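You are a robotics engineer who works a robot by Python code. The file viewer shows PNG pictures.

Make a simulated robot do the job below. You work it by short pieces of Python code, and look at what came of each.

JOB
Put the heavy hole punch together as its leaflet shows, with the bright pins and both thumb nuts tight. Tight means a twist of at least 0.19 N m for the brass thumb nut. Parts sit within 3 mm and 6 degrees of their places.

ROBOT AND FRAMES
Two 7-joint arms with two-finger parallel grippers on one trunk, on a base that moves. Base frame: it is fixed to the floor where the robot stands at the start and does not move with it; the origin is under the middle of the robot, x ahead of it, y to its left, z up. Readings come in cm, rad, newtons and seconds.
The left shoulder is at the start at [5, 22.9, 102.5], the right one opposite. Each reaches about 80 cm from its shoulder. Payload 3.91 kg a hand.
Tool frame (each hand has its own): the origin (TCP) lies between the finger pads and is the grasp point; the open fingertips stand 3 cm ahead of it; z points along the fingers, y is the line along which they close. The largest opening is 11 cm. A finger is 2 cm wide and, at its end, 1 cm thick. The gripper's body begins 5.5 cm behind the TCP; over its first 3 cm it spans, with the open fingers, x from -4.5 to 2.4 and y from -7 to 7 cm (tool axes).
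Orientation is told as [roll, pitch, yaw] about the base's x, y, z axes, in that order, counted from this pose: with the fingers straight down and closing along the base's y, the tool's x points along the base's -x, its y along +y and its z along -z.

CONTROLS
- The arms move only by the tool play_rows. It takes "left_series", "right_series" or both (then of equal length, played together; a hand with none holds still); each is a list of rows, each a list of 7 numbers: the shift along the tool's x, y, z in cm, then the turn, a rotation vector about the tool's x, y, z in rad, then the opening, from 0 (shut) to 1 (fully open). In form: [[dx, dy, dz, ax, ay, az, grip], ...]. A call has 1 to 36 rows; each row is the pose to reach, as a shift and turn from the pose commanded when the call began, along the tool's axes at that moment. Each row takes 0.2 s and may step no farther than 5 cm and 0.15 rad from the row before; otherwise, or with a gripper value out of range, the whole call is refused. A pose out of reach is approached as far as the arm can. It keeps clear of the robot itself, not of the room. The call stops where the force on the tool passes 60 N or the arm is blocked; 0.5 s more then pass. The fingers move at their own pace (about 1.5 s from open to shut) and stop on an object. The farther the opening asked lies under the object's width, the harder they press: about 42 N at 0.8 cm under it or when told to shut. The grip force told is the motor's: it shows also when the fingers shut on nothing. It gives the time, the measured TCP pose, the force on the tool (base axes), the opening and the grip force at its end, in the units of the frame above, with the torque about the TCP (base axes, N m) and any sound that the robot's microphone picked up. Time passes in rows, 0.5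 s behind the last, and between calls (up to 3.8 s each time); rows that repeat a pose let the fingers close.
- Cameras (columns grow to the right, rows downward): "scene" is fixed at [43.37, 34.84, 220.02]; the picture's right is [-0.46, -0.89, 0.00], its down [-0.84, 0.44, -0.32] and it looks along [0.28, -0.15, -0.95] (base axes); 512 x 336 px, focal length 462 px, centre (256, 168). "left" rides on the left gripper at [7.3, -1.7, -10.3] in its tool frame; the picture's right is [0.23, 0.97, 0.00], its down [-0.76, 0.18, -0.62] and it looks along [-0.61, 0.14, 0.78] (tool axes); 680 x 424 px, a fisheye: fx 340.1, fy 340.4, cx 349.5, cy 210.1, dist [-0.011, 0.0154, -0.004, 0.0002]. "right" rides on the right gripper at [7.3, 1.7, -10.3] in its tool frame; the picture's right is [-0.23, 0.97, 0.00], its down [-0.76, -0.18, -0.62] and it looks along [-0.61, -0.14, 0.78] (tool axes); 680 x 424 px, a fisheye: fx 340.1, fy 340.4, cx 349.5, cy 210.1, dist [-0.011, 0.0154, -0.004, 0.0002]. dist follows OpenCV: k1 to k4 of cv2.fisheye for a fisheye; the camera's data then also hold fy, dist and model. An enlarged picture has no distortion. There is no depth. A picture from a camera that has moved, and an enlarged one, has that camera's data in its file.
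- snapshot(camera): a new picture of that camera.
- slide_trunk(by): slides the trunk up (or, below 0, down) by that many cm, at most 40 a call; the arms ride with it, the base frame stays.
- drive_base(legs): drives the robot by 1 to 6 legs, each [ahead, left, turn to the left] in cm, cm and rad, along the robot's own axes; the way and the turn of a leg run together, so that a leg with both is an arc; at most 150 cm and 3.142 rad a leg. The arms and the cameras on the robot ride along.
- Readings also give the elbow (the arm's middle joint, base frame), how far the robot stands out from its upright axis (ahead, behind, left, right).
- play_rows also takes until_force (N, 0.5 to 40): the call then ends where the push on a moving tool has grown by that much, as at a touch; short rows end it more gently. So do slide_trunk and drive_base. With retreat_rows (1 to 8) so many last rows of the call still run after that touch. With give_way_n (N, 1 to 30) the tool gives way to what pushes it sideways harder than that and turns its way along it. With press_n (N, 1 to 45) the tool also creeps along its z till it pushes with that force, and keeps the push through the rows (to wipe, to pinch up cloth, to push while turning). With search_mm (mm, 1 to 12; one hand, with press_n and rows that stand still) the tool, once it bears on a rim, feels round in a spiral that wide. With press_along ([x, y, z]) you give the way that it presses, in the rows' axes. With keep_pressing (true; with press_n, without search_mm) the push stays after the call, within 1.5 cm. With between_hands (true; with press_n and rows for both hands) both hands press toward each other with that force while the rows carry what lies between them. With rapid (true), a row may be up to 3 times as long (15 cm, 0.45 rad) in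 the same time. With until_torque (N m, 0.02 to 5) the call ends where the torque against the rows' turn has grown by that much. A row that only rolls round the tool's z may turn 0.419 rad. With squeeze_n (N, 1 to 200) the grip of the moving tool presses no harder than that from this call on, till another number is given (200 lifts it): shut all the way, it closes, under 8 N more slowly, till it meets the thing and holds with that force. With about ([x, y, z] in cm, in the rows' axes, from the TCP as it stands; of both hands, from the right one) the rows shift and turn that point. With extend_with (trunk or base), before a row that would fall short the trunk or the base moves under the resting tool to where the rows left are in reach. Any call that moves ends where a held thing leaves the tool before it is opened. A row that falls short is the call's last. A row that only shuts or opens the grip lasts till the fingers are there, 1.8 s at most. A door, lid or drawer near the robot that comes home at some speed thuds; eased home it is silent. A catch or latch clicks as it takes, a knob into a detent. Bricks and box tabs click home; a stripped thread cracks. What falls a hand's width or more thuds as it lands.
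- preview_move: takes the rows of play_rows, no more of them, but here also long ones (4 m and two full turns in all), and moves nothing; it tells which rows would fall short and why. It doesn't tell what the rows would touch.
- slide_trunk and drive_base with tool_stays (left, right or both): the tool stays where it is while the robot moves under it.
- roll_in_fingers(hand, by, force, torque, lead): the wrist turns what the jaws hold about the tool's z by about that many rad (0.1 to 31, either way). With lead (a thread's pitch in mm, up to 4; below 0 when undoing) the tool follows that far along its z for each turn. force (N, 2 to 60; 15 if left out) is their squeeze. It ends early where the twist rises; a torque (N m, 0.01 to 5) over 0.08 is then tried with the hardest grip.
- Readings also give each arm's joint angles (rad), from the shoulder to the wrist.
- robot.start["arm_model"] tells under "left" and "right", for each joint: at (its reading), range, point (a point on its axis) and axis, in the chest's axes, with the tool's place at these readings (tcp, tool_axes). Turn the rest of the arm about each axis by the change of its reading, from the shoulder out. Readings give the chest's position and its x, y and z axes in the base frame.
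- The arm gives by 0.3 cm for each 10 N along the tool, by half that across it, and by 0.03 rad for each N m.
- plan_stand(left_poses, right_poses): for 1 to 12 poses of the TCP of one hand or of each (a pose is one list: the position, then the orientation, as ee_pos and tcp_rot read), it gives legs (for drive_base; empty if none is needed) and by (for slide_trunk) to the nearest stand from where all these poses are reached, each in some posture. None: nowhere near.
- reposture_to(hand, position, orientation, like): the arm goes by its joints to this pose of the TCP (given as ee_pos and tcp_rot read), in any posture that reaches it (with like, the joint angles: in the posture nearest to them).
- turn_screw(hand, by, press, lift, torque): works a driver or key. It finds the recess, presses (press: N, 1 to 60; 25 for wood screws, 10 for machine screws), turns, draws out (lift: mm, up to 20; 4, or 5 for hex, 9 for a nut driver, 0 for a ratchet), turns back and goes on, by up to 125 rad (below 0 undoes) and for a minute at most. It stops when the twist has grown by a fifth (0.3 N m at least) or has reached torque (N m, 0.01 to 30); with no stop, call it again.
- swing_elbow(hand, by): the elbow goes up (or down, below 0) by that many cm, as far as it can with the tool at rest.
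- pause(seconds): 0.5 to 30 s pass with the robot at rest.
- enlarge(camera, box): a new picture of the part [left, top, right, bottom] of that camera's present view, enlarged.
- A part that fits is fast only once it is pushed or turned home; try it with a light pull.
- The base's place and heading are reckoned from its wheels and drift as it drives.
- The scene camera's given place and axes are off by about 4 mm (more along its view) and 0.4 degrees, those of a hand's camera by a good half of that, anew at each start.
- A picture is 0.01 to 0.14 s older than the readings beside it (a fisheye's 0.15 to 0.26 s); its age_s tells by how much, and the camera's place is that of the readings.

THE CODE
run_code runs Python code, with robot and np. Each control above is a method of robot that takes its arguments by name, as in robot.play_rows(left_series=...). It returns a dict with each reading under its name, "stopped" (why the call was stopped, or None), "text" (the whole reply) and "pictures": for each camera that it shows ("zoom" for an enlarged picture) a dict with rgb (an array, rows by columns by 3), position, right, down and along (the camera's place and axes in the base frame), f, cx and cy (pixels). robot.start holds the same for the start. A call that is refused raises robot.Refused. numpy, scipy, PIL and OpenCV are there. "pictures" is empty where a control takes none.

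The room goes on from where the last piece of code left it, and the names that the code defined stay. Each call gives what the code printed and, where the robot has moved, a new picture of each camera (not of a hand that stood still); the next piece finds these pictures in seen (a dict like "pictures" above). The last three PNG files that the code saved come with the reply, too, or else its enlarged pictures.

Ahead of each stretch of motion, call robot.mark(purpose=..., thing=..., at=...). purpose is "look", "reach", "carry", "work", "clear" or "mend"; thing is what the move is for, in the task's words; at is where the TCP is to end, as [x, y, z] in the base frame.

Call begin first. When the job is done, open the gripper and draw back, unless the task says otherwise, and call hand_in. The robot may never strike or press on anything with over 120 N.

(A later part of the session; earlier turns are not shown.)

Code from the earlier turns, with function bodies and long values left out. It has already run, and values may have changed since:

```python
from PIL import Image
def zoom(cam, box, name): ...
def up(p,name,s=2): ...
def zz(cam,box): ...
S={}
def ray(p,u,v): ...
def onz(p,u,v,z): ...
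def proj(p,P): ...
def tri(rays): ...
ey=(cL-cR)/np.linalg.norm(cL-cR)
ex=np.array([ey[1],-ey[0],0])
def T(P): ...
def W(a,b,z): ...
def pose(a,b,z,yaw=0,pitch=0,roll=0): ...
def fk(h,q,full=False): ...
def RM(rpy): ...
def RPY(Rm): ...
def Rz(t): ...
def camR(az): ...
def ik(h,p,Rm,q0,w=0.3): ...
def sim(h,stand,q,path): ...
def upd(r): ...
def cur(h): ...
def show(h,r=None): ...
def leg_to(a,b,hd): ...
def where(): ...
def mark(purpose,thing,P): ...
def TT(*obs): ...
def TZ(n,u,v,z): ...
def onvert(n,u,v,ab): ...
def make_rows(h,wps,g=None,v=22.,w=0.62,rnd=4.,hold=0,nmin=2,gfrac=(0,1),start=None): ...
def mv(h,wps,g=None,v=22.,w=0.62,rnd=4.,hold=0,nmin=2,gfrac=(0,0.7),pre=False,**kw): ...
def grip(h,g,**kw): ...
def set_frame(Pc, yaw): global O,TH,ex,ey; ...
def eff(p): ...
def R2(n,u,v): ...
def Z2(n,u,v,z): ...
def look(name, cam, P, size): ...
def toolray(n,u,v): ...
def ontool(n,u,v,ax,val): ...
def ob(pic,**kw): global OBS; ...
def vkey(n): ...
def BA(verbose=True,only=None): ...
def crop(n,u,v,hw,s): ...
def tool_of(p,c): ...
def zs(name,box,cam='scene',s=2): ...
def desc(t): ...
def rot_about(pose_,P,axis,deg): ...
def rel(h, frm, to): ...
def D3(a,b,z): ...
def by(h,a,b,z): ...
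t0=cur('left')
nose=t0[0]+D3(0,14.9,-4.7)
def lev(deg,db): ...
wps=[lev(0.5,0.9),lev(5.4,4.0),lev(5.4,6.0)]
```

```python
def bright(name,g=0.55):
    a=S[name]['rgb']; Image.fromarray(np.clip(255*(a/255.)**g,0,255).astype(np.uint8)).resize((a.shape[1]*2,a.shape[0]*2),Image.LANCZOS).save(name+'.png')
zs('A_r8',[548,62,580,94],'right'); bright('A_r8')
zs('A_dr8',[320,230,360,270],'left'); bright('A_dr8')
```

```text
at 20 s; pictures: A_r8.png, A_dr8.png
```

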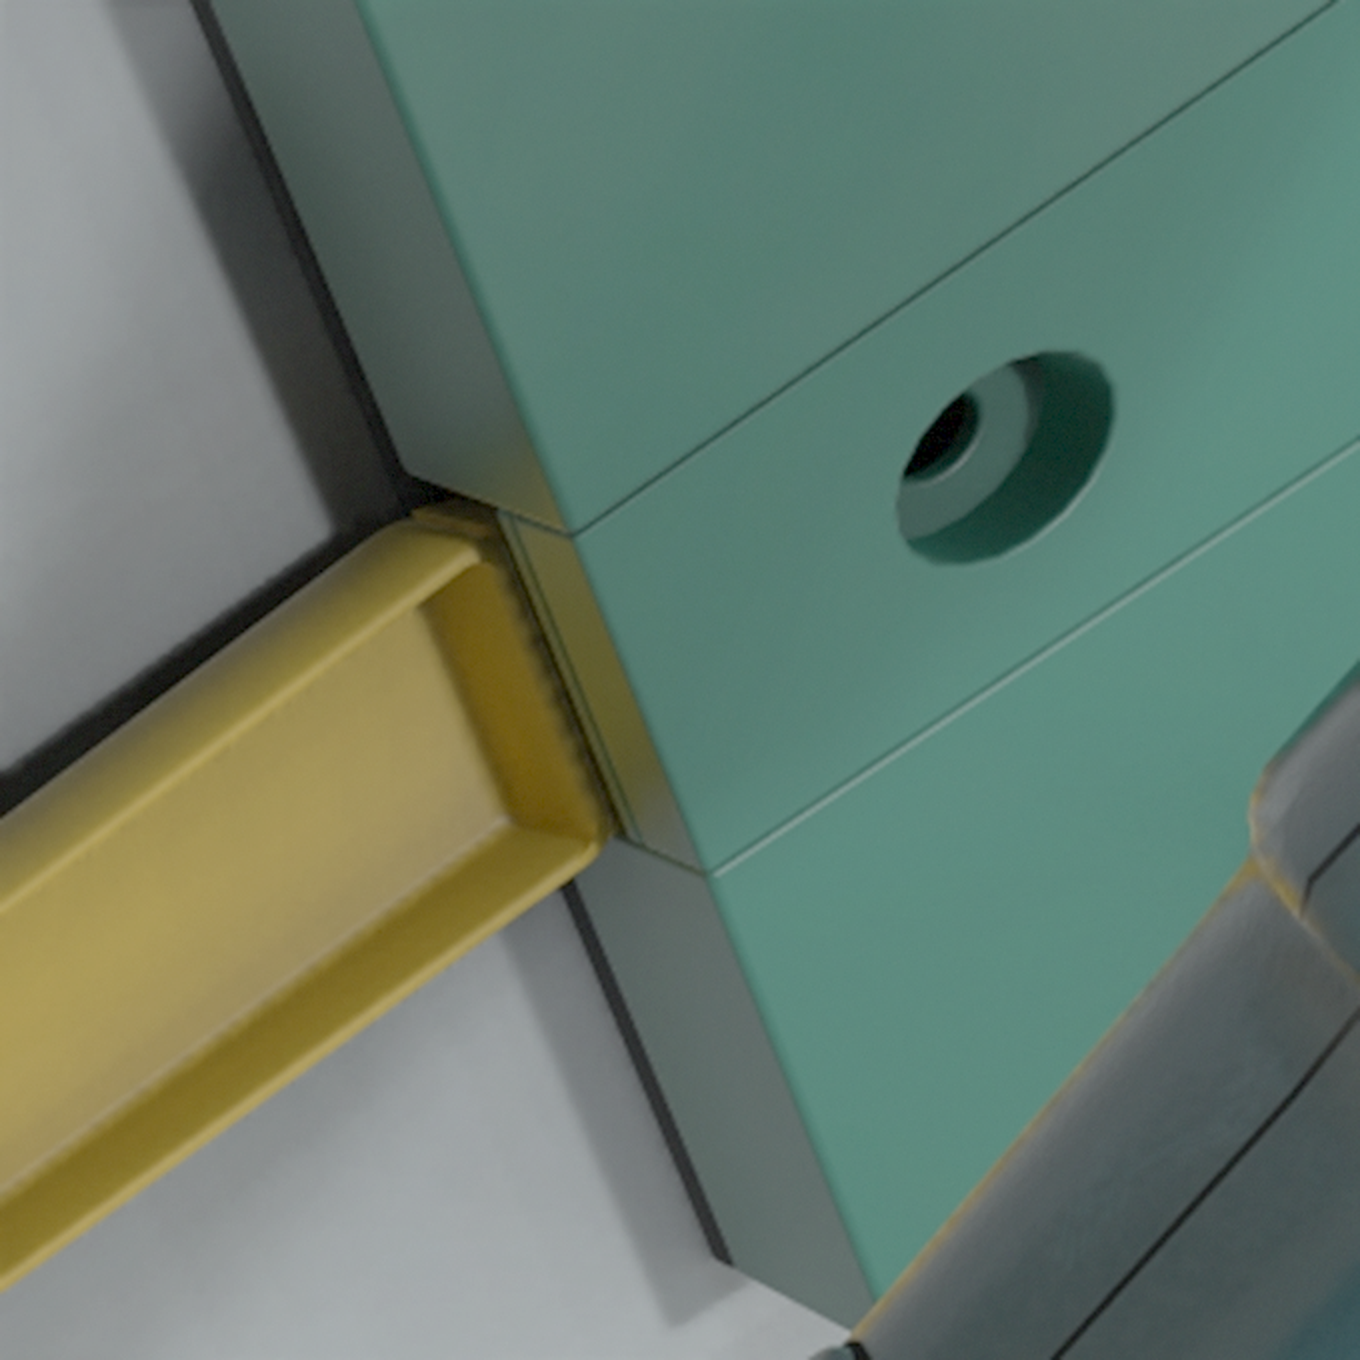

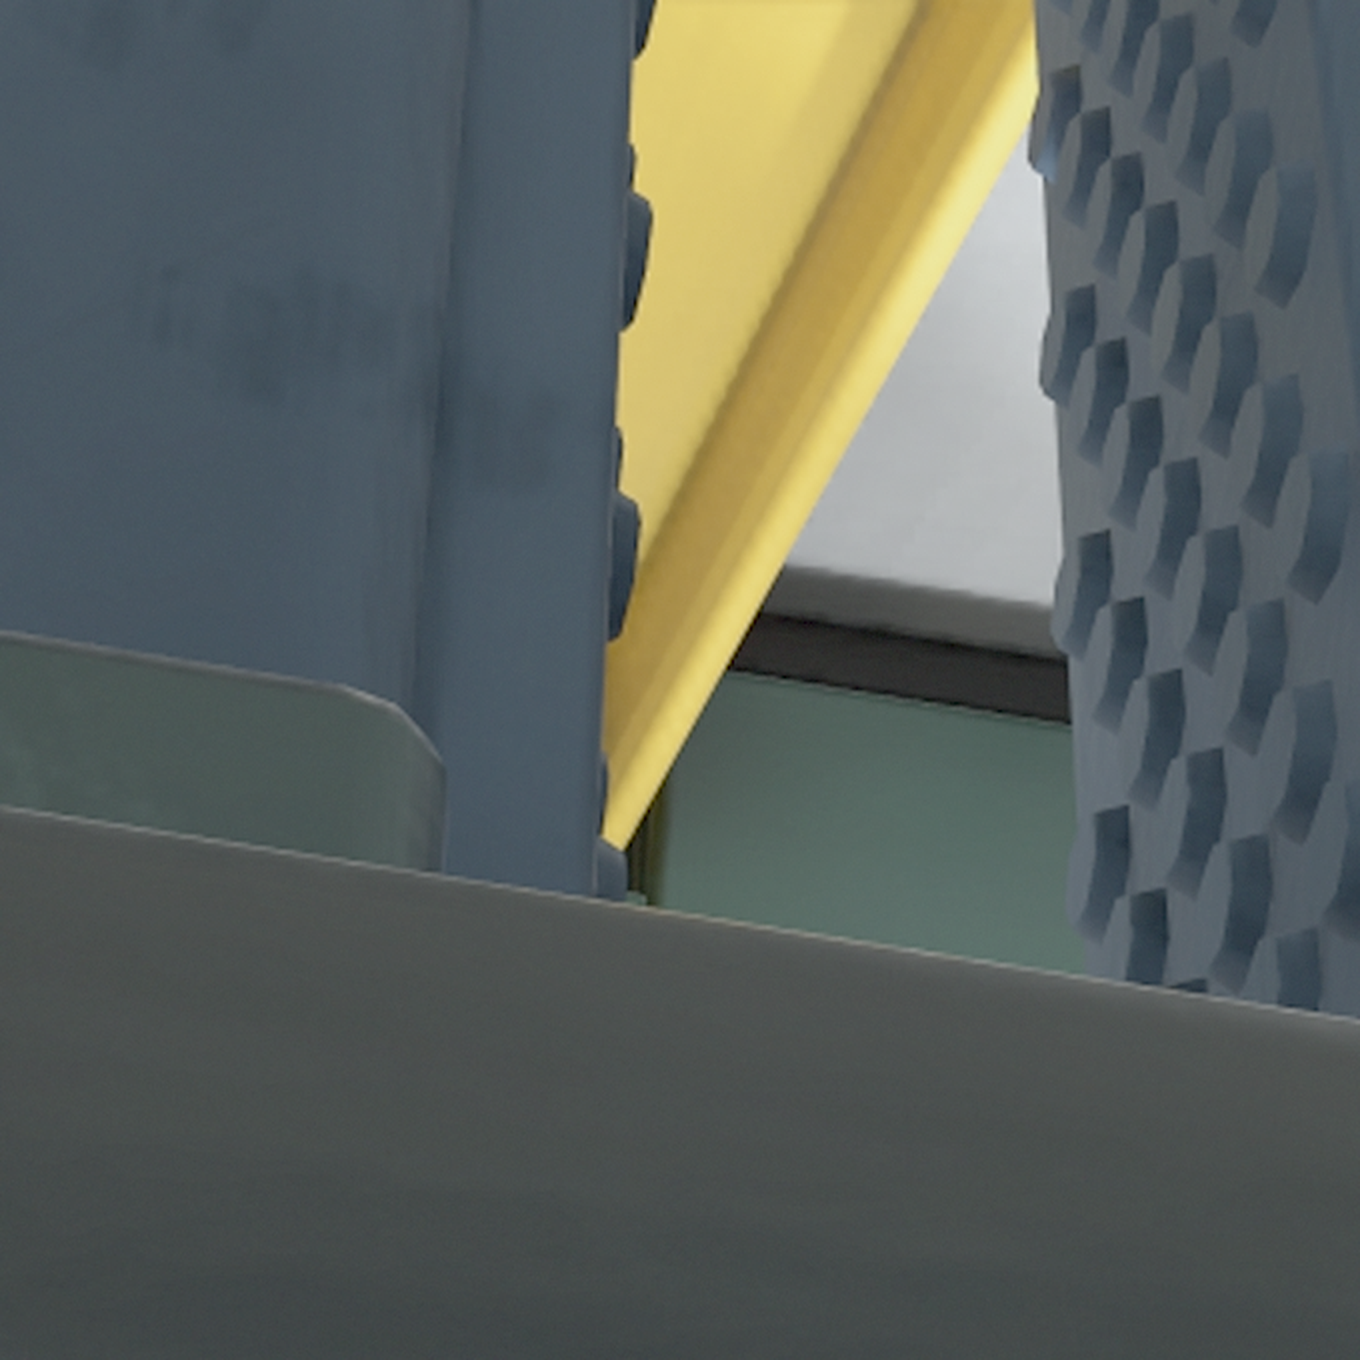

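```python
t0=cur('left'); nose=t0[0]+D3(0,14.9,-4.7)
def lev(deg,db):
    p,Rm=rot_about(t0,nose,ex,deg); return (p+D3(-0.13,db,-0.09),Rm)
wps=[lev(0,0.05),lev(0.8,0.7),lev(5.2,3.5),lev(5.2,5.5)]
r=mv('left',wps,v=2.0,rnd=0.1,until_force=6)
zs('A_r7',[505,45,595,125],'right')
zs('A_dr7',[250,85,450,285],'left',1)
```

```text
left T [ 28.3  -48.51  85.92] az -90.2 lean [-0.09 18.57] w 1.25 gf 41.7 F [-0.5 -2.7 -0.5] Tq [-0.15  0.04  0.02] q [ 1.41 -0.15 -1.77  0.3  -1.63  1.64 -0.6 ] elb [ 10. -32. 110.] stop: stopped in row 4 (left hand): the force on the tool changed by as much as was asked; the commanded pose now lies on the row's line, as far along as the tool got
   > left joints allow a turn about the tool's z of: [2.269, -3.665]
   > stopped in row 4 (left hand): the force on the tool changed by as much as was asked; the commanded pose now lies on the row's line, as far along as the tool got
at 22 s; pictures: scene, A_r7.png, A_dr7.png
```

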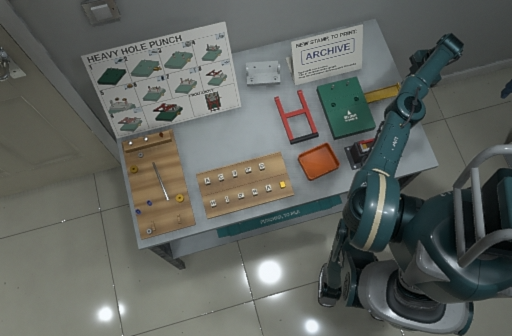

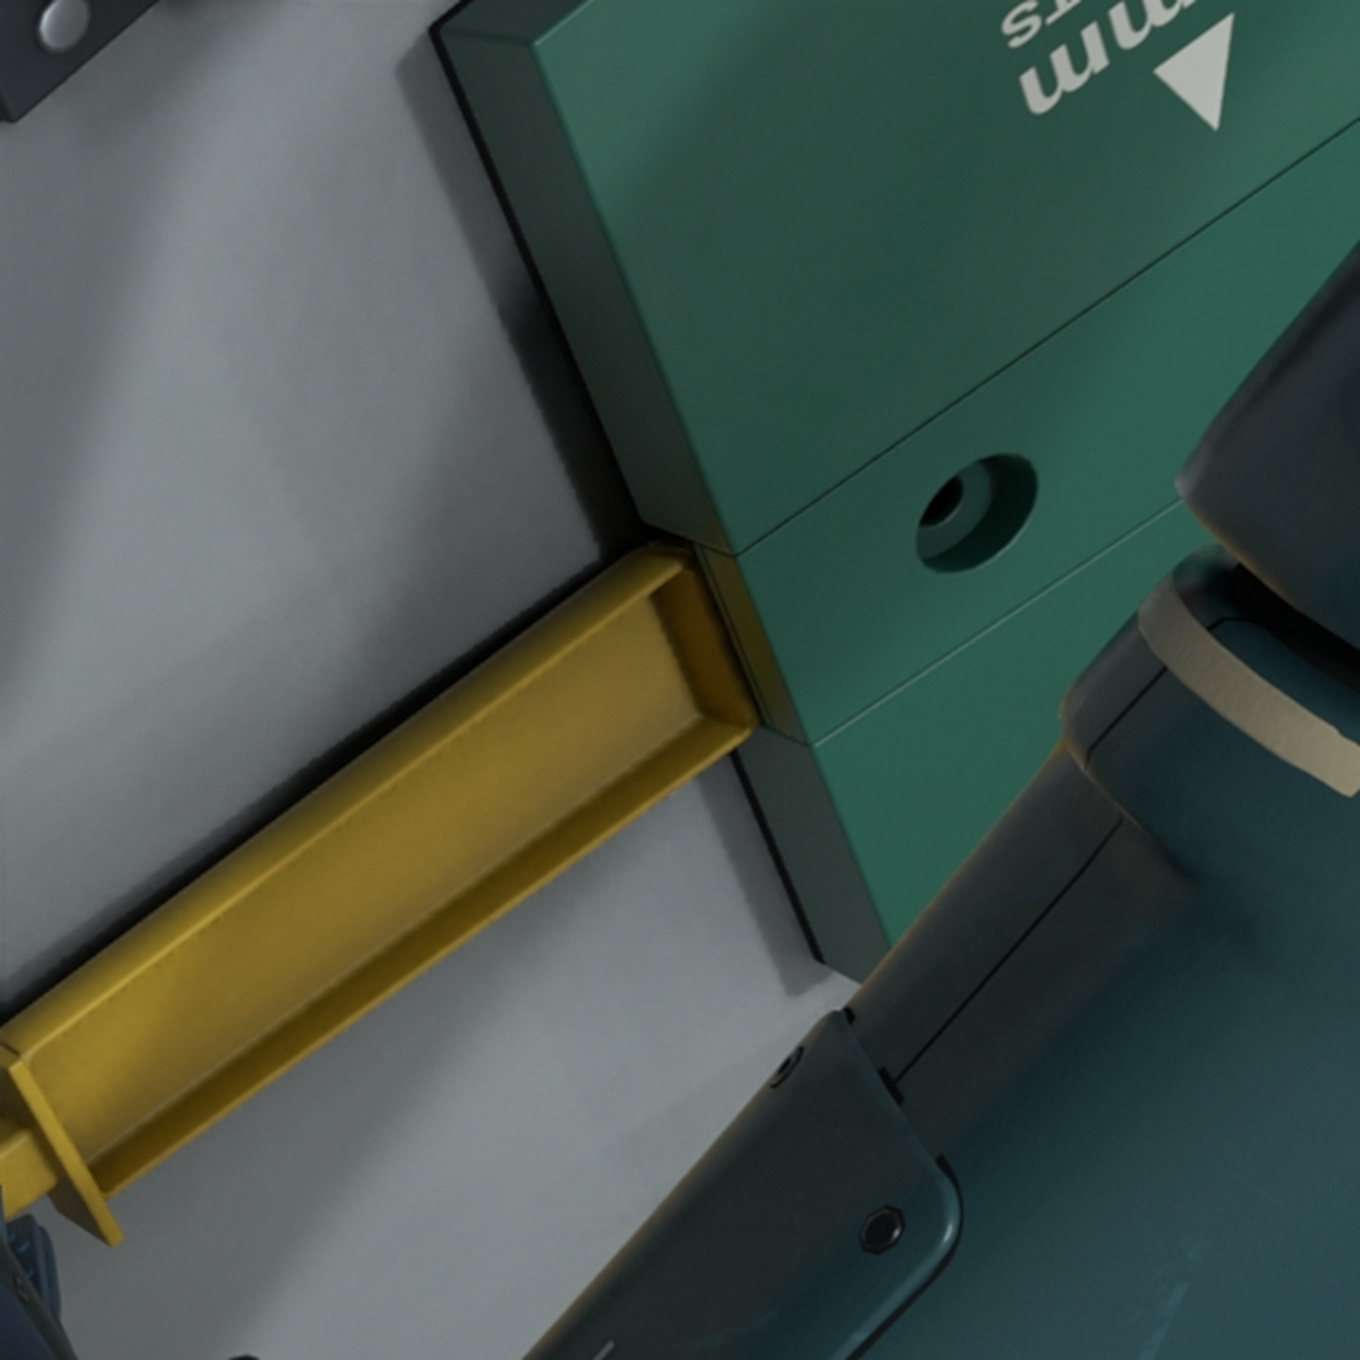

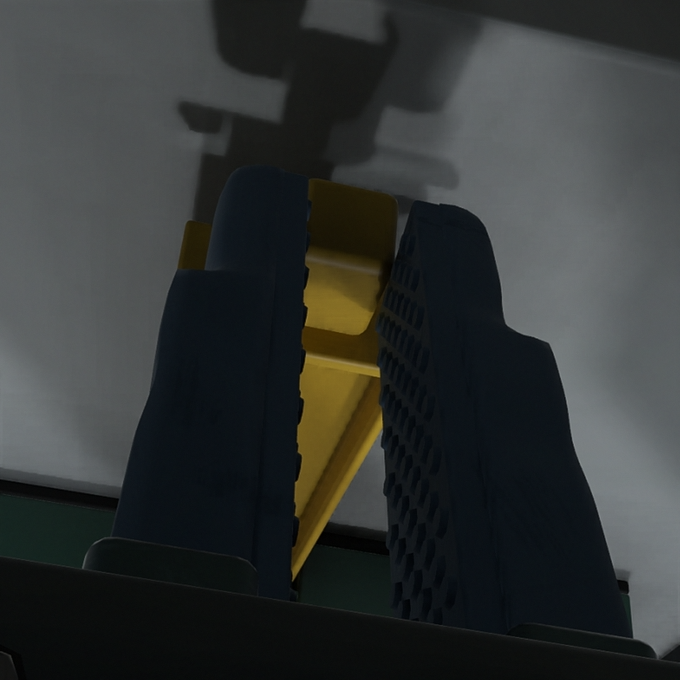

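```python
mark('mend','chip drawer',by('left',0,-0.25,0)[0])
r=mv('left',[by('left',0,-0.25,0)],v=2.0)
zs('A_r8',[548,62,580,94],'right'); bright('A_r8')
zs('A_dr8',[320,230,360,270],'left'); bright('A_dr8')
zs('A_s8',[355,80,405,113])
```

```text
left T [ 28.12 -48.56  86.02] az -90.1 lean [ 0.04 18.95] w 1.25 gf 42.0 F [-0.4  0.1 -0.3] Tq [0.01 0.   0.  ] q [ 1.41 -0.16 -1.78  0.28 -1.64  1.64 -0.6 ] elb [  9. -32. 110.] stop: None
   > left joints allow a turn about the tool's z of: [2.269, -0.524]
at 23 s; pictures: scene, A_r8.png, A_dr8.png, A_s8.png
```

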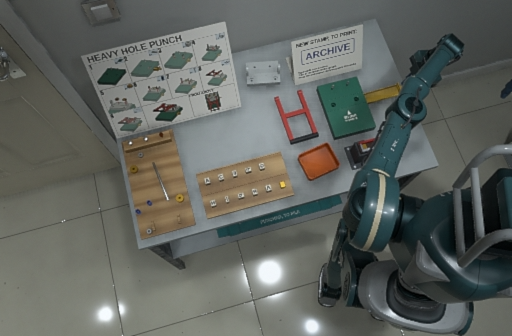

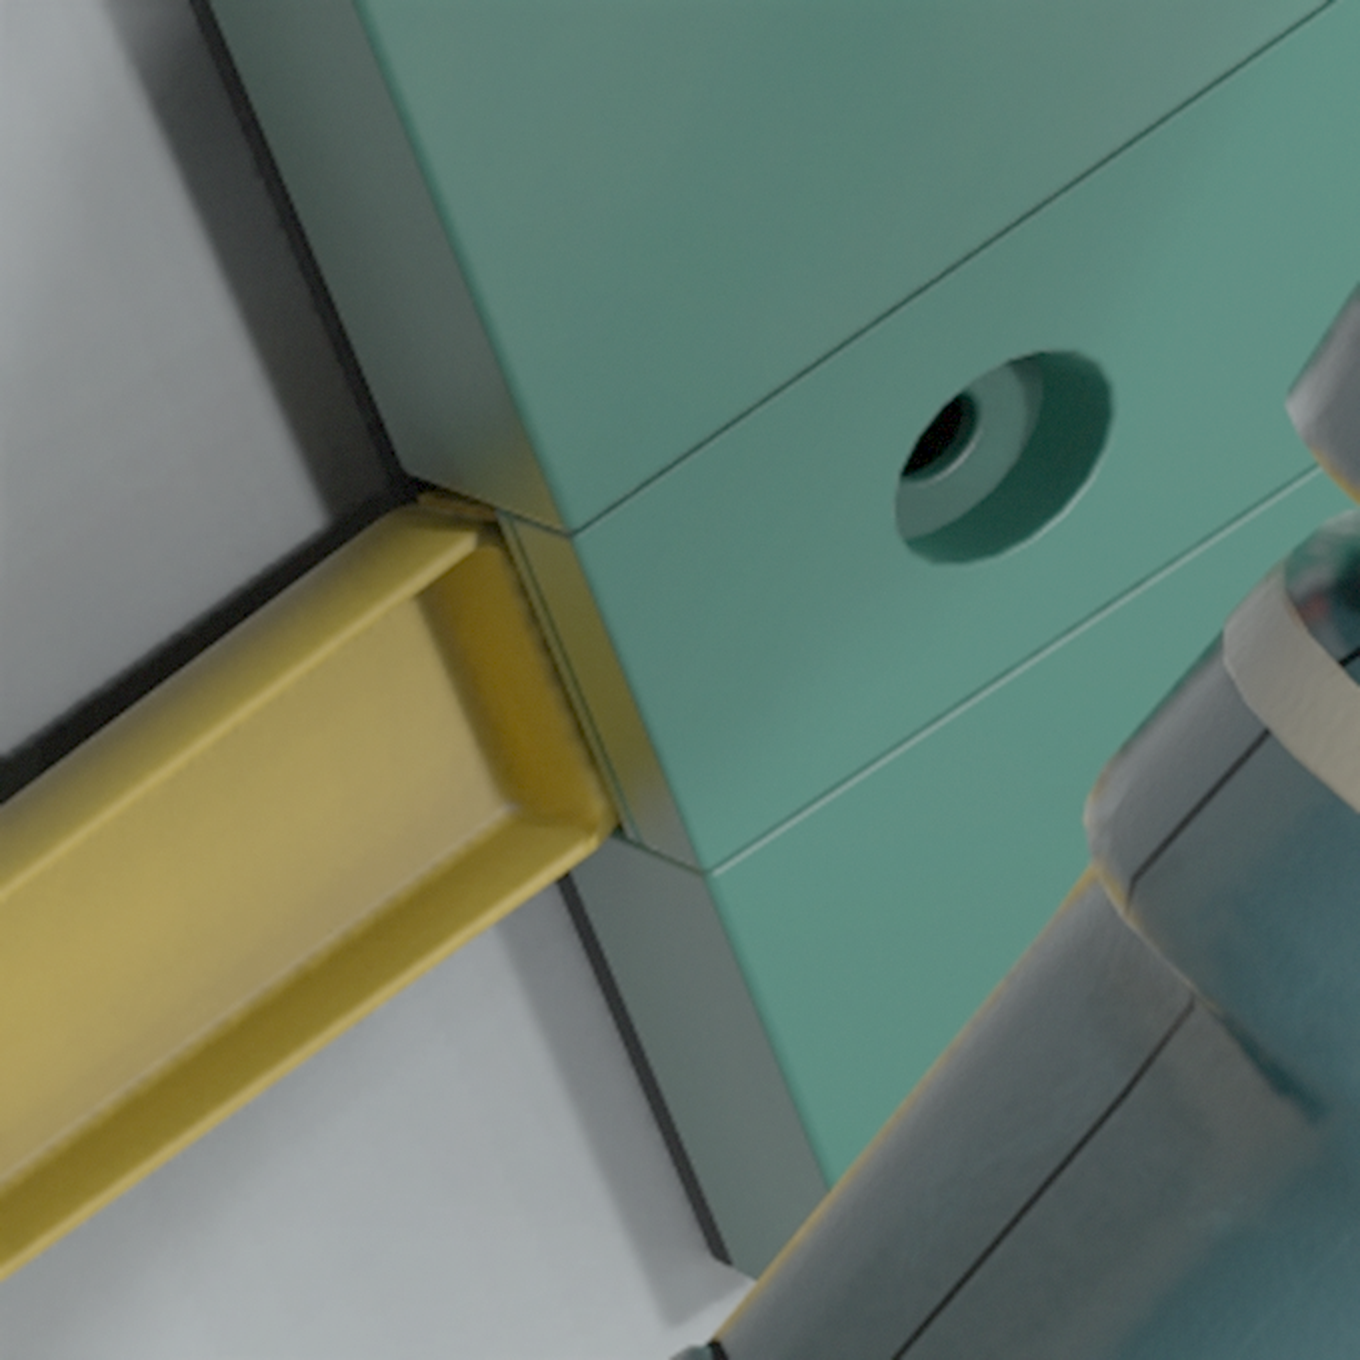

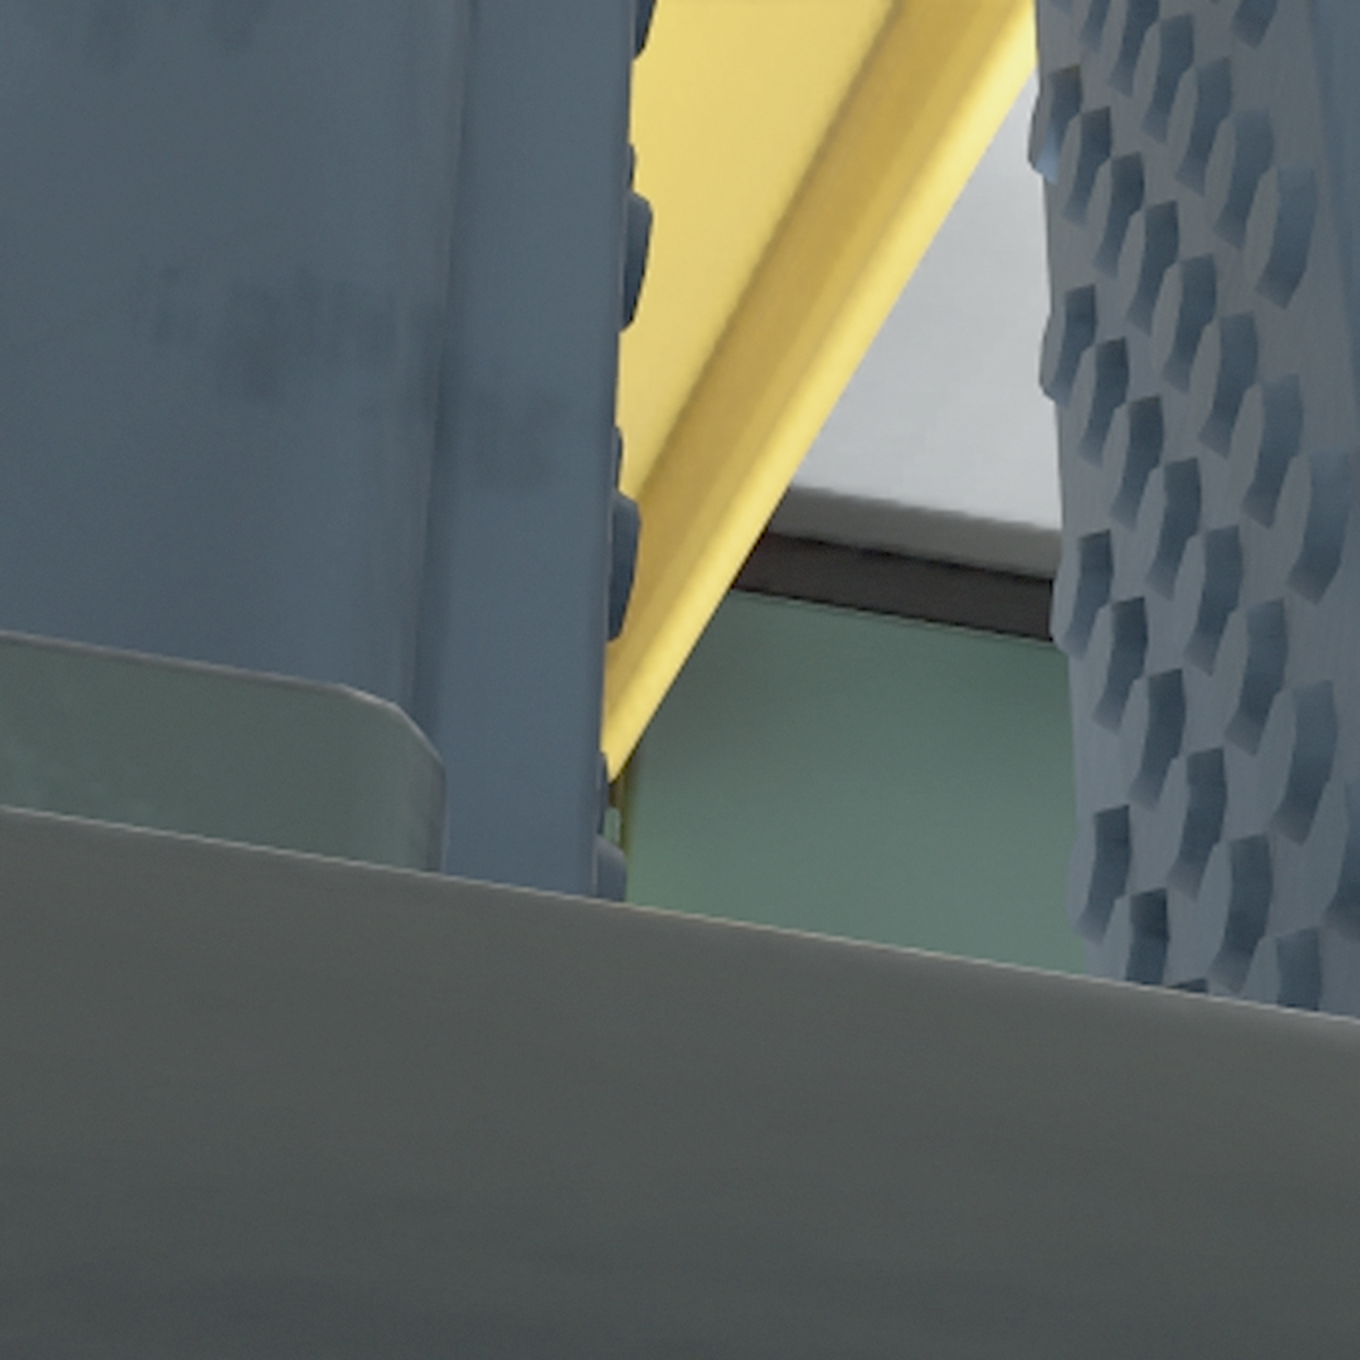

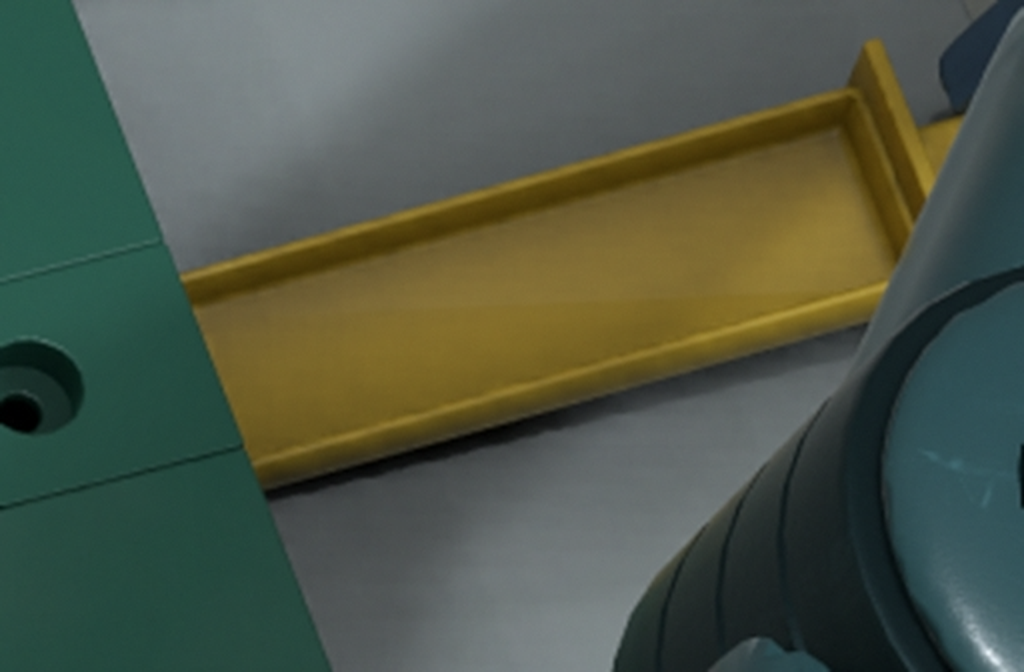

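```python
mark('work','chip drawer',W(28.3,-37.5,84.8))
t0=cur('left'); nose=t0[0]+D3(0,14.9,-4.7)
def lev(deg,db):
    p,Rm=rot_about(t0,nose,ex,deg); return (p+D3(0.02,db,-0.05),Rm)
wps=[lev(0.3,0.3),lev(5.2,3.3),lev(5.2,5.5)]
r=mv('left',wps,v=2.0,rnd=0.1,until_force=6)
zs('A_r7',[505,45,595,125],'right')
zs('A_dr7',[250,85,450,285],'left',1)
```

```text
left T [ 28.32 -43.72  84.66] az -90.1 lean [-0.03 23.73] w 1.25 gf 42.0 F [-0.2  0.5  0.2] Tq [ 0.01 -0.01  0.02] q [ 1.41  0.06 -1.81  0.65 -1.66  1.68 -0.45] elb [ 14. -27. 110.] stop: None
   > left joints allow a turn about the tool's z of: [2.443, -3.491]
at 27 s; pictures: scene, left, A_r7.png, A_dr7.png
```

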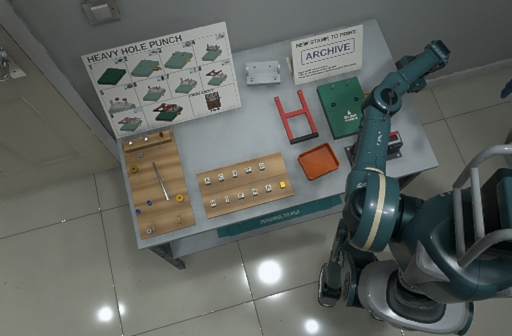

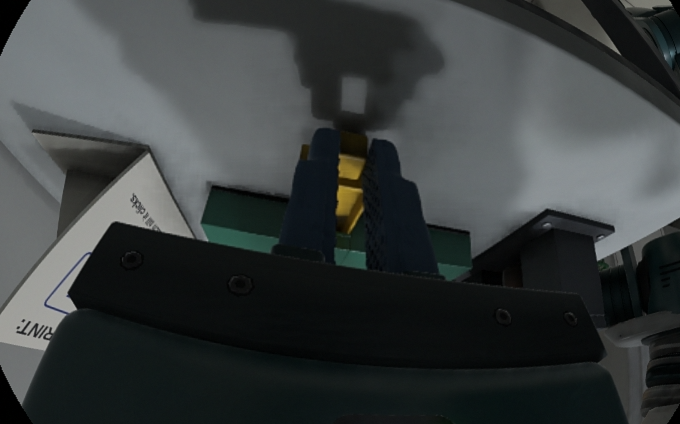

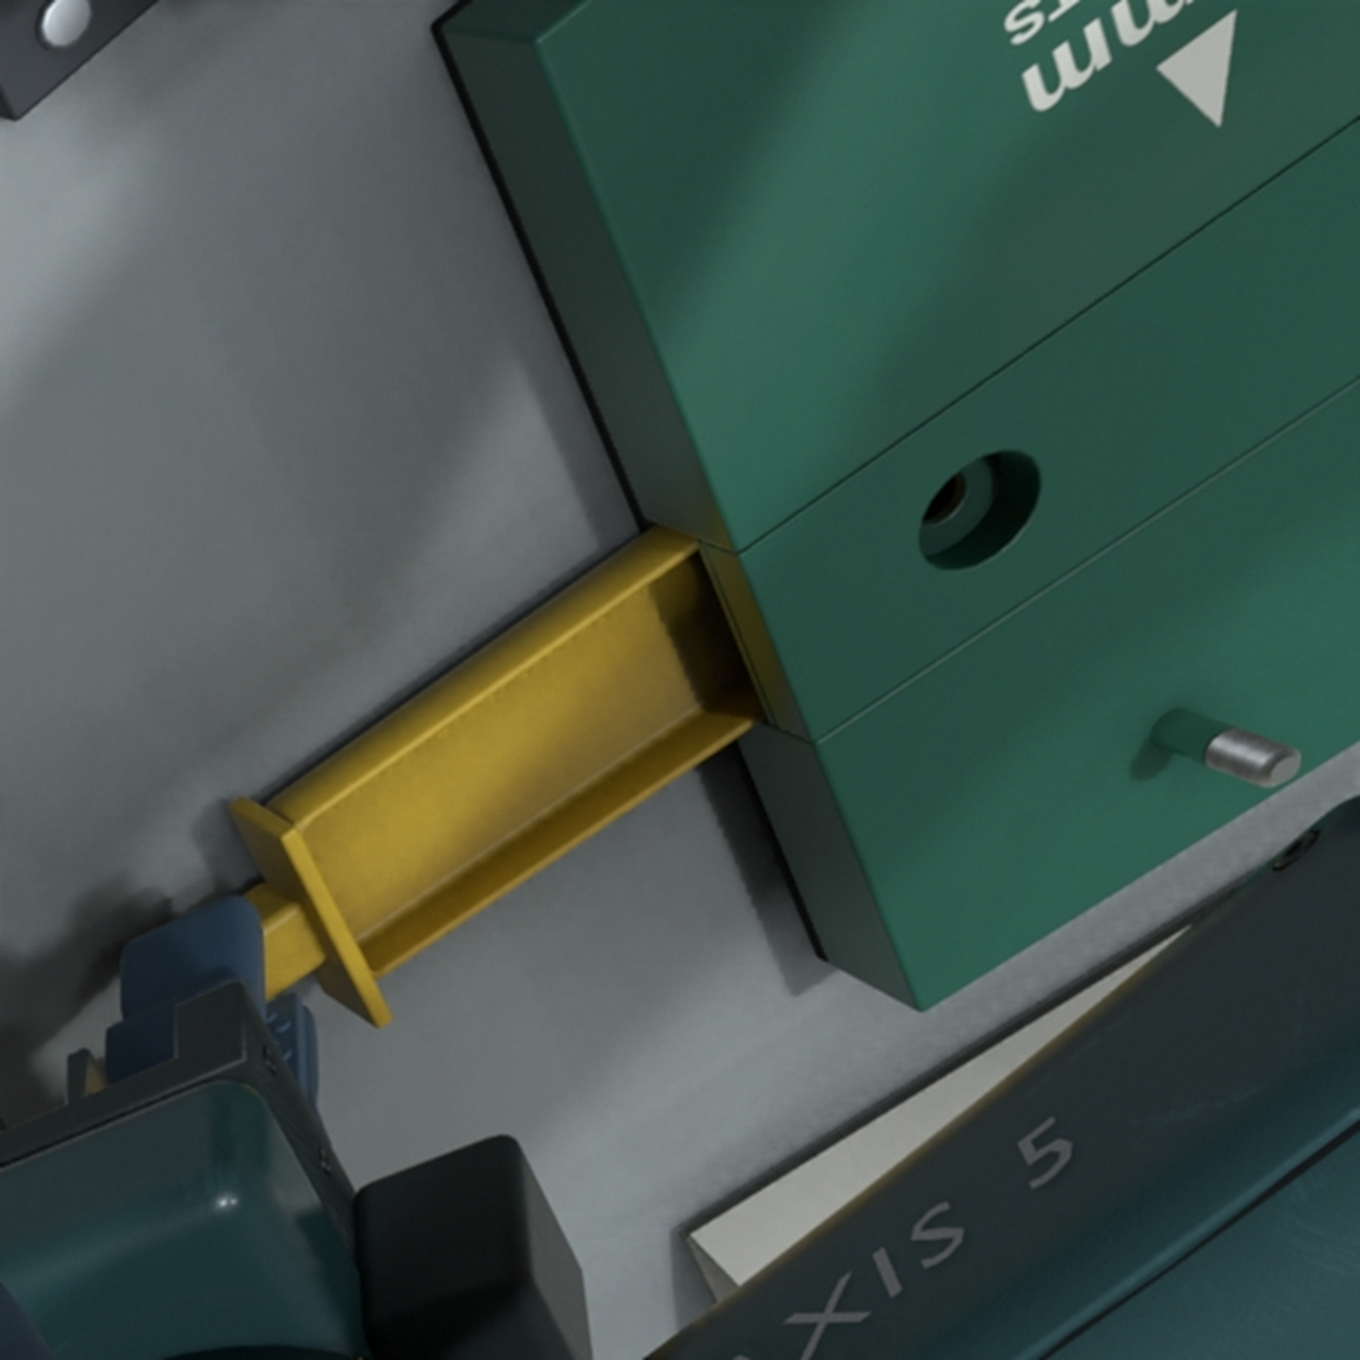

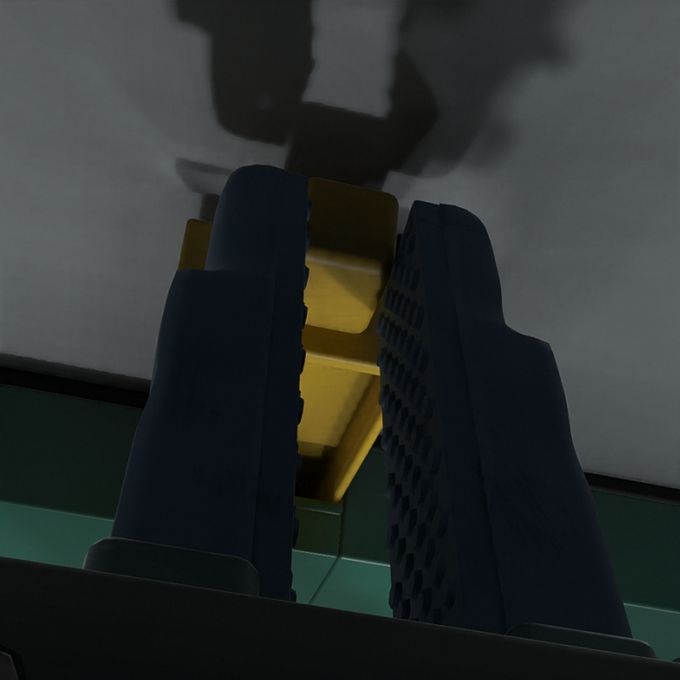

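```python
print(TZ('A_r7',298,826,82.2))
r=mv('left',[by('left',0.03,7.3,-0.03)],v=2.5,until_force=7)
zs('A_r8',[540,60,585,105],'right'); bright('A_r8',0.7)
zs('A_dr7',[250,85,450,285],'left',1)
```

```text
[ 26.446 -40.296  82.2  ]
left T [ 28.35 -36.84  84.49] az -90.0 lean [ 0.06 23.68] w 1.25 gf 42.2 F [ 0.8 -1.6 -0.7] Tq [-0.09  0.02  0.01] q [ 1.45  0.34 -1.82  1.05 -1.67  1.66 -0.32] elb [ 17. -18. 111.] stop: stopped in row 17 (left hand): the force on the tool changed by as much as was asked; the commanded pose now lies on the row's line, as far along as the tool got
   > left joints allow a turn about the tool's z of: [2.618, -3.316]
   > stopped in row 17 (left hand): the force on the tool changed by as much as was asked; the commanded pose now lies on the row's line, as far along as the tool got
at 31 s; pictures: scene, left, A_r8.png, A_dr7.png
```

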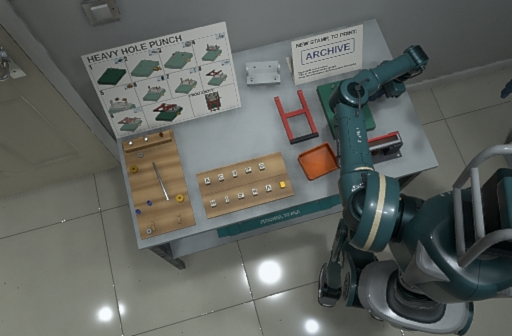

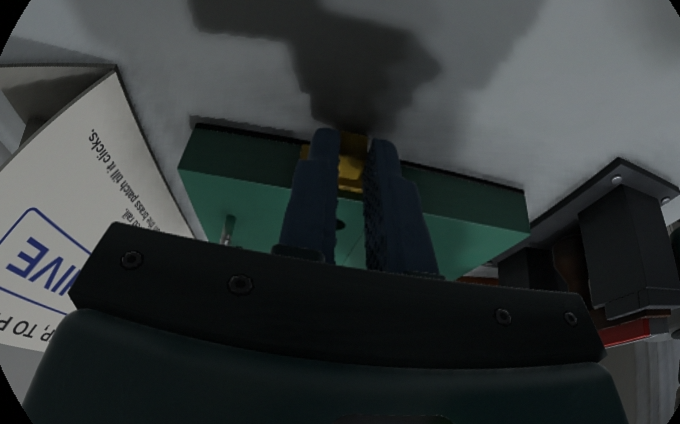

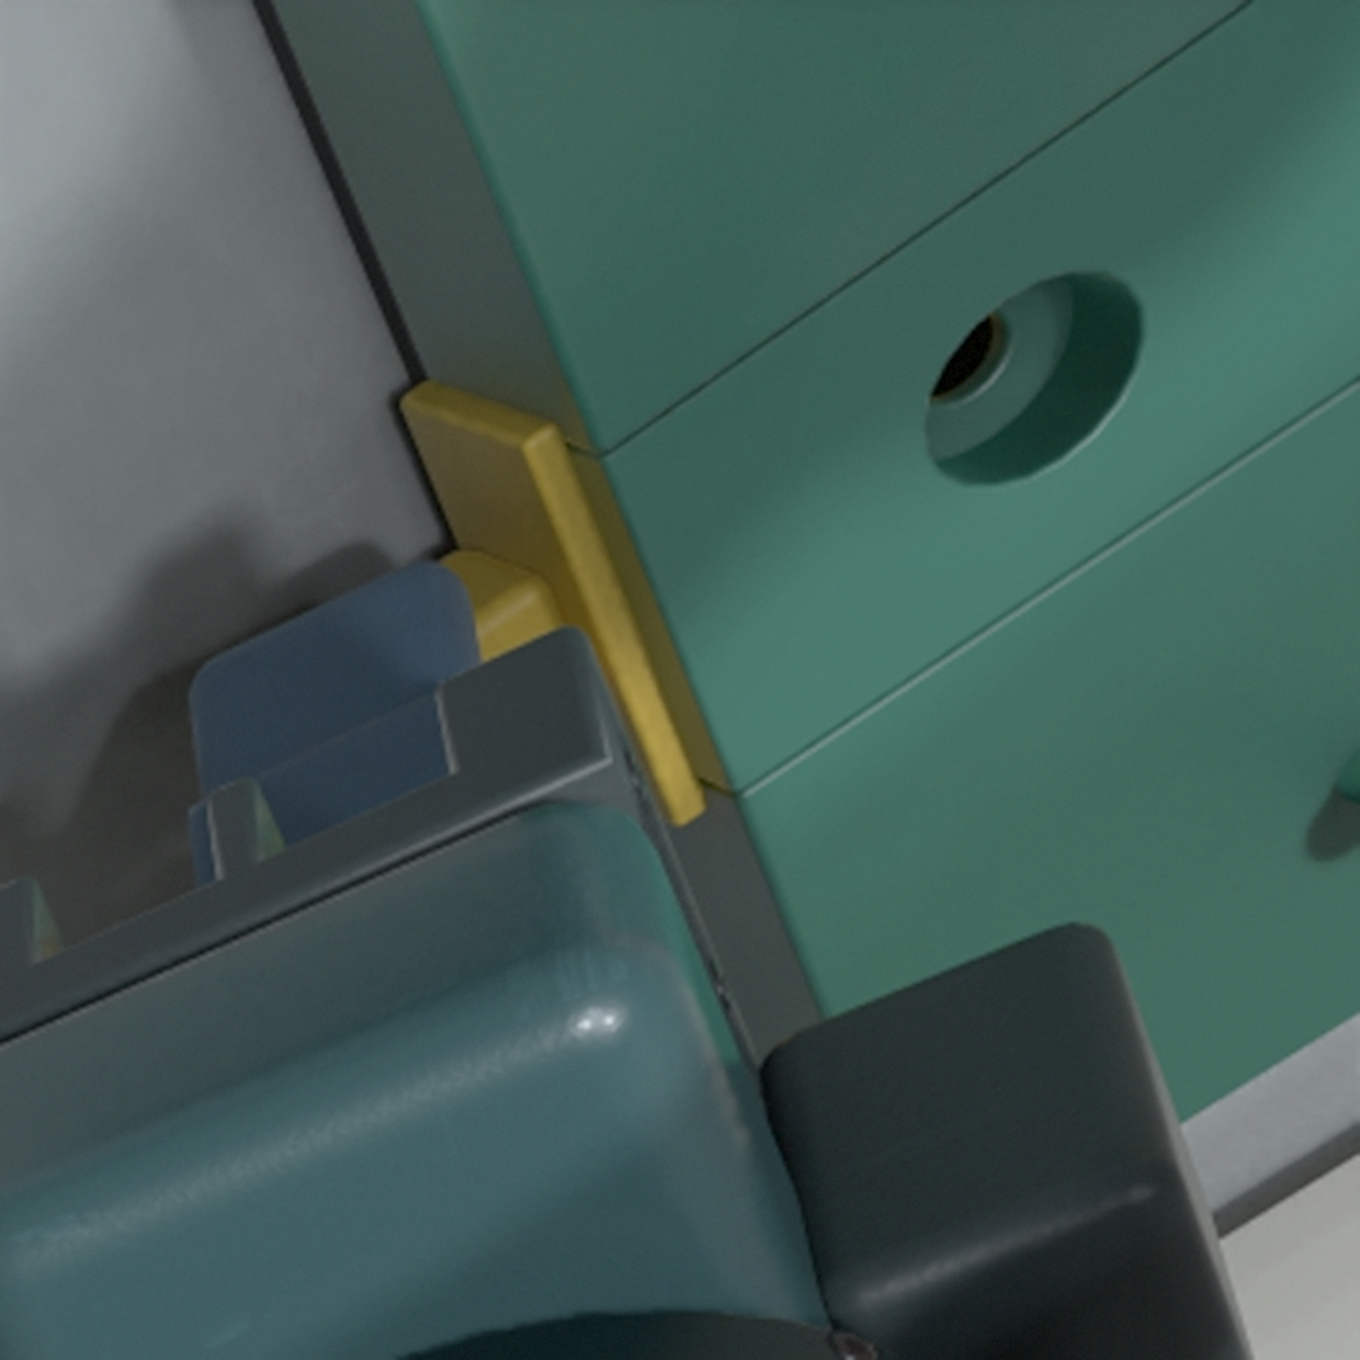

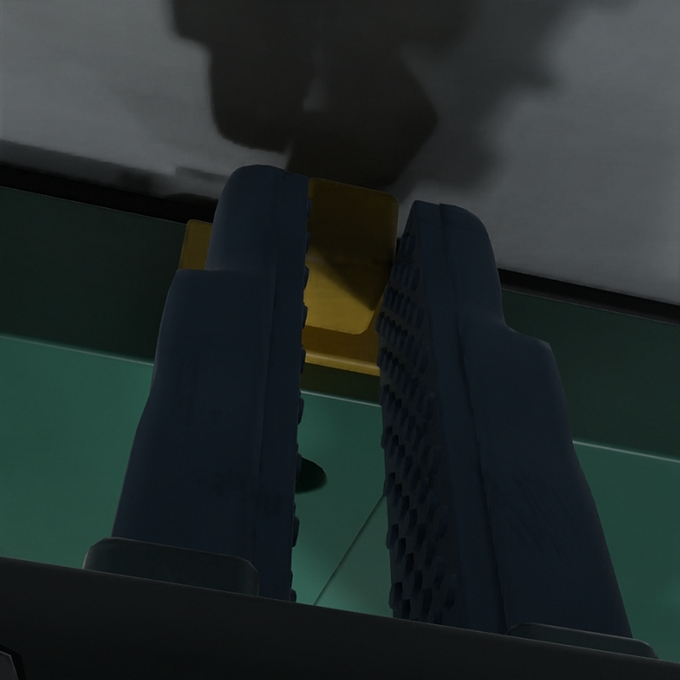

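```python
mark('clear','chip drawer',W(27,-30,100))
r=grip('left',3.0)
p,Rm=cur('left')
wps=[(p-4*Rm[:,2],Rm),(W(27,-30,100),camR(-70))]
mv('left',wps,pre=True)
r=mv('left',wps,rnd=2,v=18)
mark('reach','die',W(28.9,42.1,84))
r=upd(robot.drive_base(legs=[leg_to(-27.3,-10.0,-33)])); where(); show('left',r)
look('B_r1','right',W(28,-26.3,83),22)
look('B_l1','left',W(30,-5,81),25)
```

```text
left T [ 28.14 -36.72  84.49] az -90.0 lean [ 0.06 23.68] w 2.95 gf 0.1 F [-0.1 -0.8 -0.1] Tq [-0.01  0.01  0.01] q [ 1.45  0.35 -1.82  1.06 -1.67  1.66 -0.32] elb [ 17. -18. 111.] stop: None
   > left joints allow a turn about the tool's z of: [2.618, -3.316]
8 every row is in reach
left T [ 27.28 -30.11 100.17] az -70.0 lean [-0.57  0.22] w 2.95 gf 0.0 F [0.4 0.4 0.4] Tq [-0.    0.01 -0.01] q [ 1.66  0.87 -1.57  1.63 -1.5   1.64  0.05] elb [ 17.  -2. 117.] stop: None
   > left joints allow a turn about the tool's z of: [2.967, -2.967]
base [-27.299 -10.868   0.   ] -32.853332680072114 chest [39.65, 3.85, 115.16] out [58.6, 29.5, 51.6, 41.9]
left T [ 28.18 -15.82 100.16] az -73.6 lean [0.01 0.36] w 2.95 gf 0.0 F [-0.1 -0.   0. ] Tq [-0.04  0.   -0.02] q [ 1.66  0.87 -1.57  1.63 -1.51  1.64  0.05] elb [ 19.  13. 117.] stop: stopped in leg 1: the robot was blocked (the scanner: something stands in the base's way); the commanded pose is now the measured one
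   > stops so far: 1
   > stopped in leg 1: the robot was blocked (the scanner: something stands in the base's way); the commanded pose is now the measured one
at 40 s; pictures: scene, right, left, B_r1.png, B_l1.png
```

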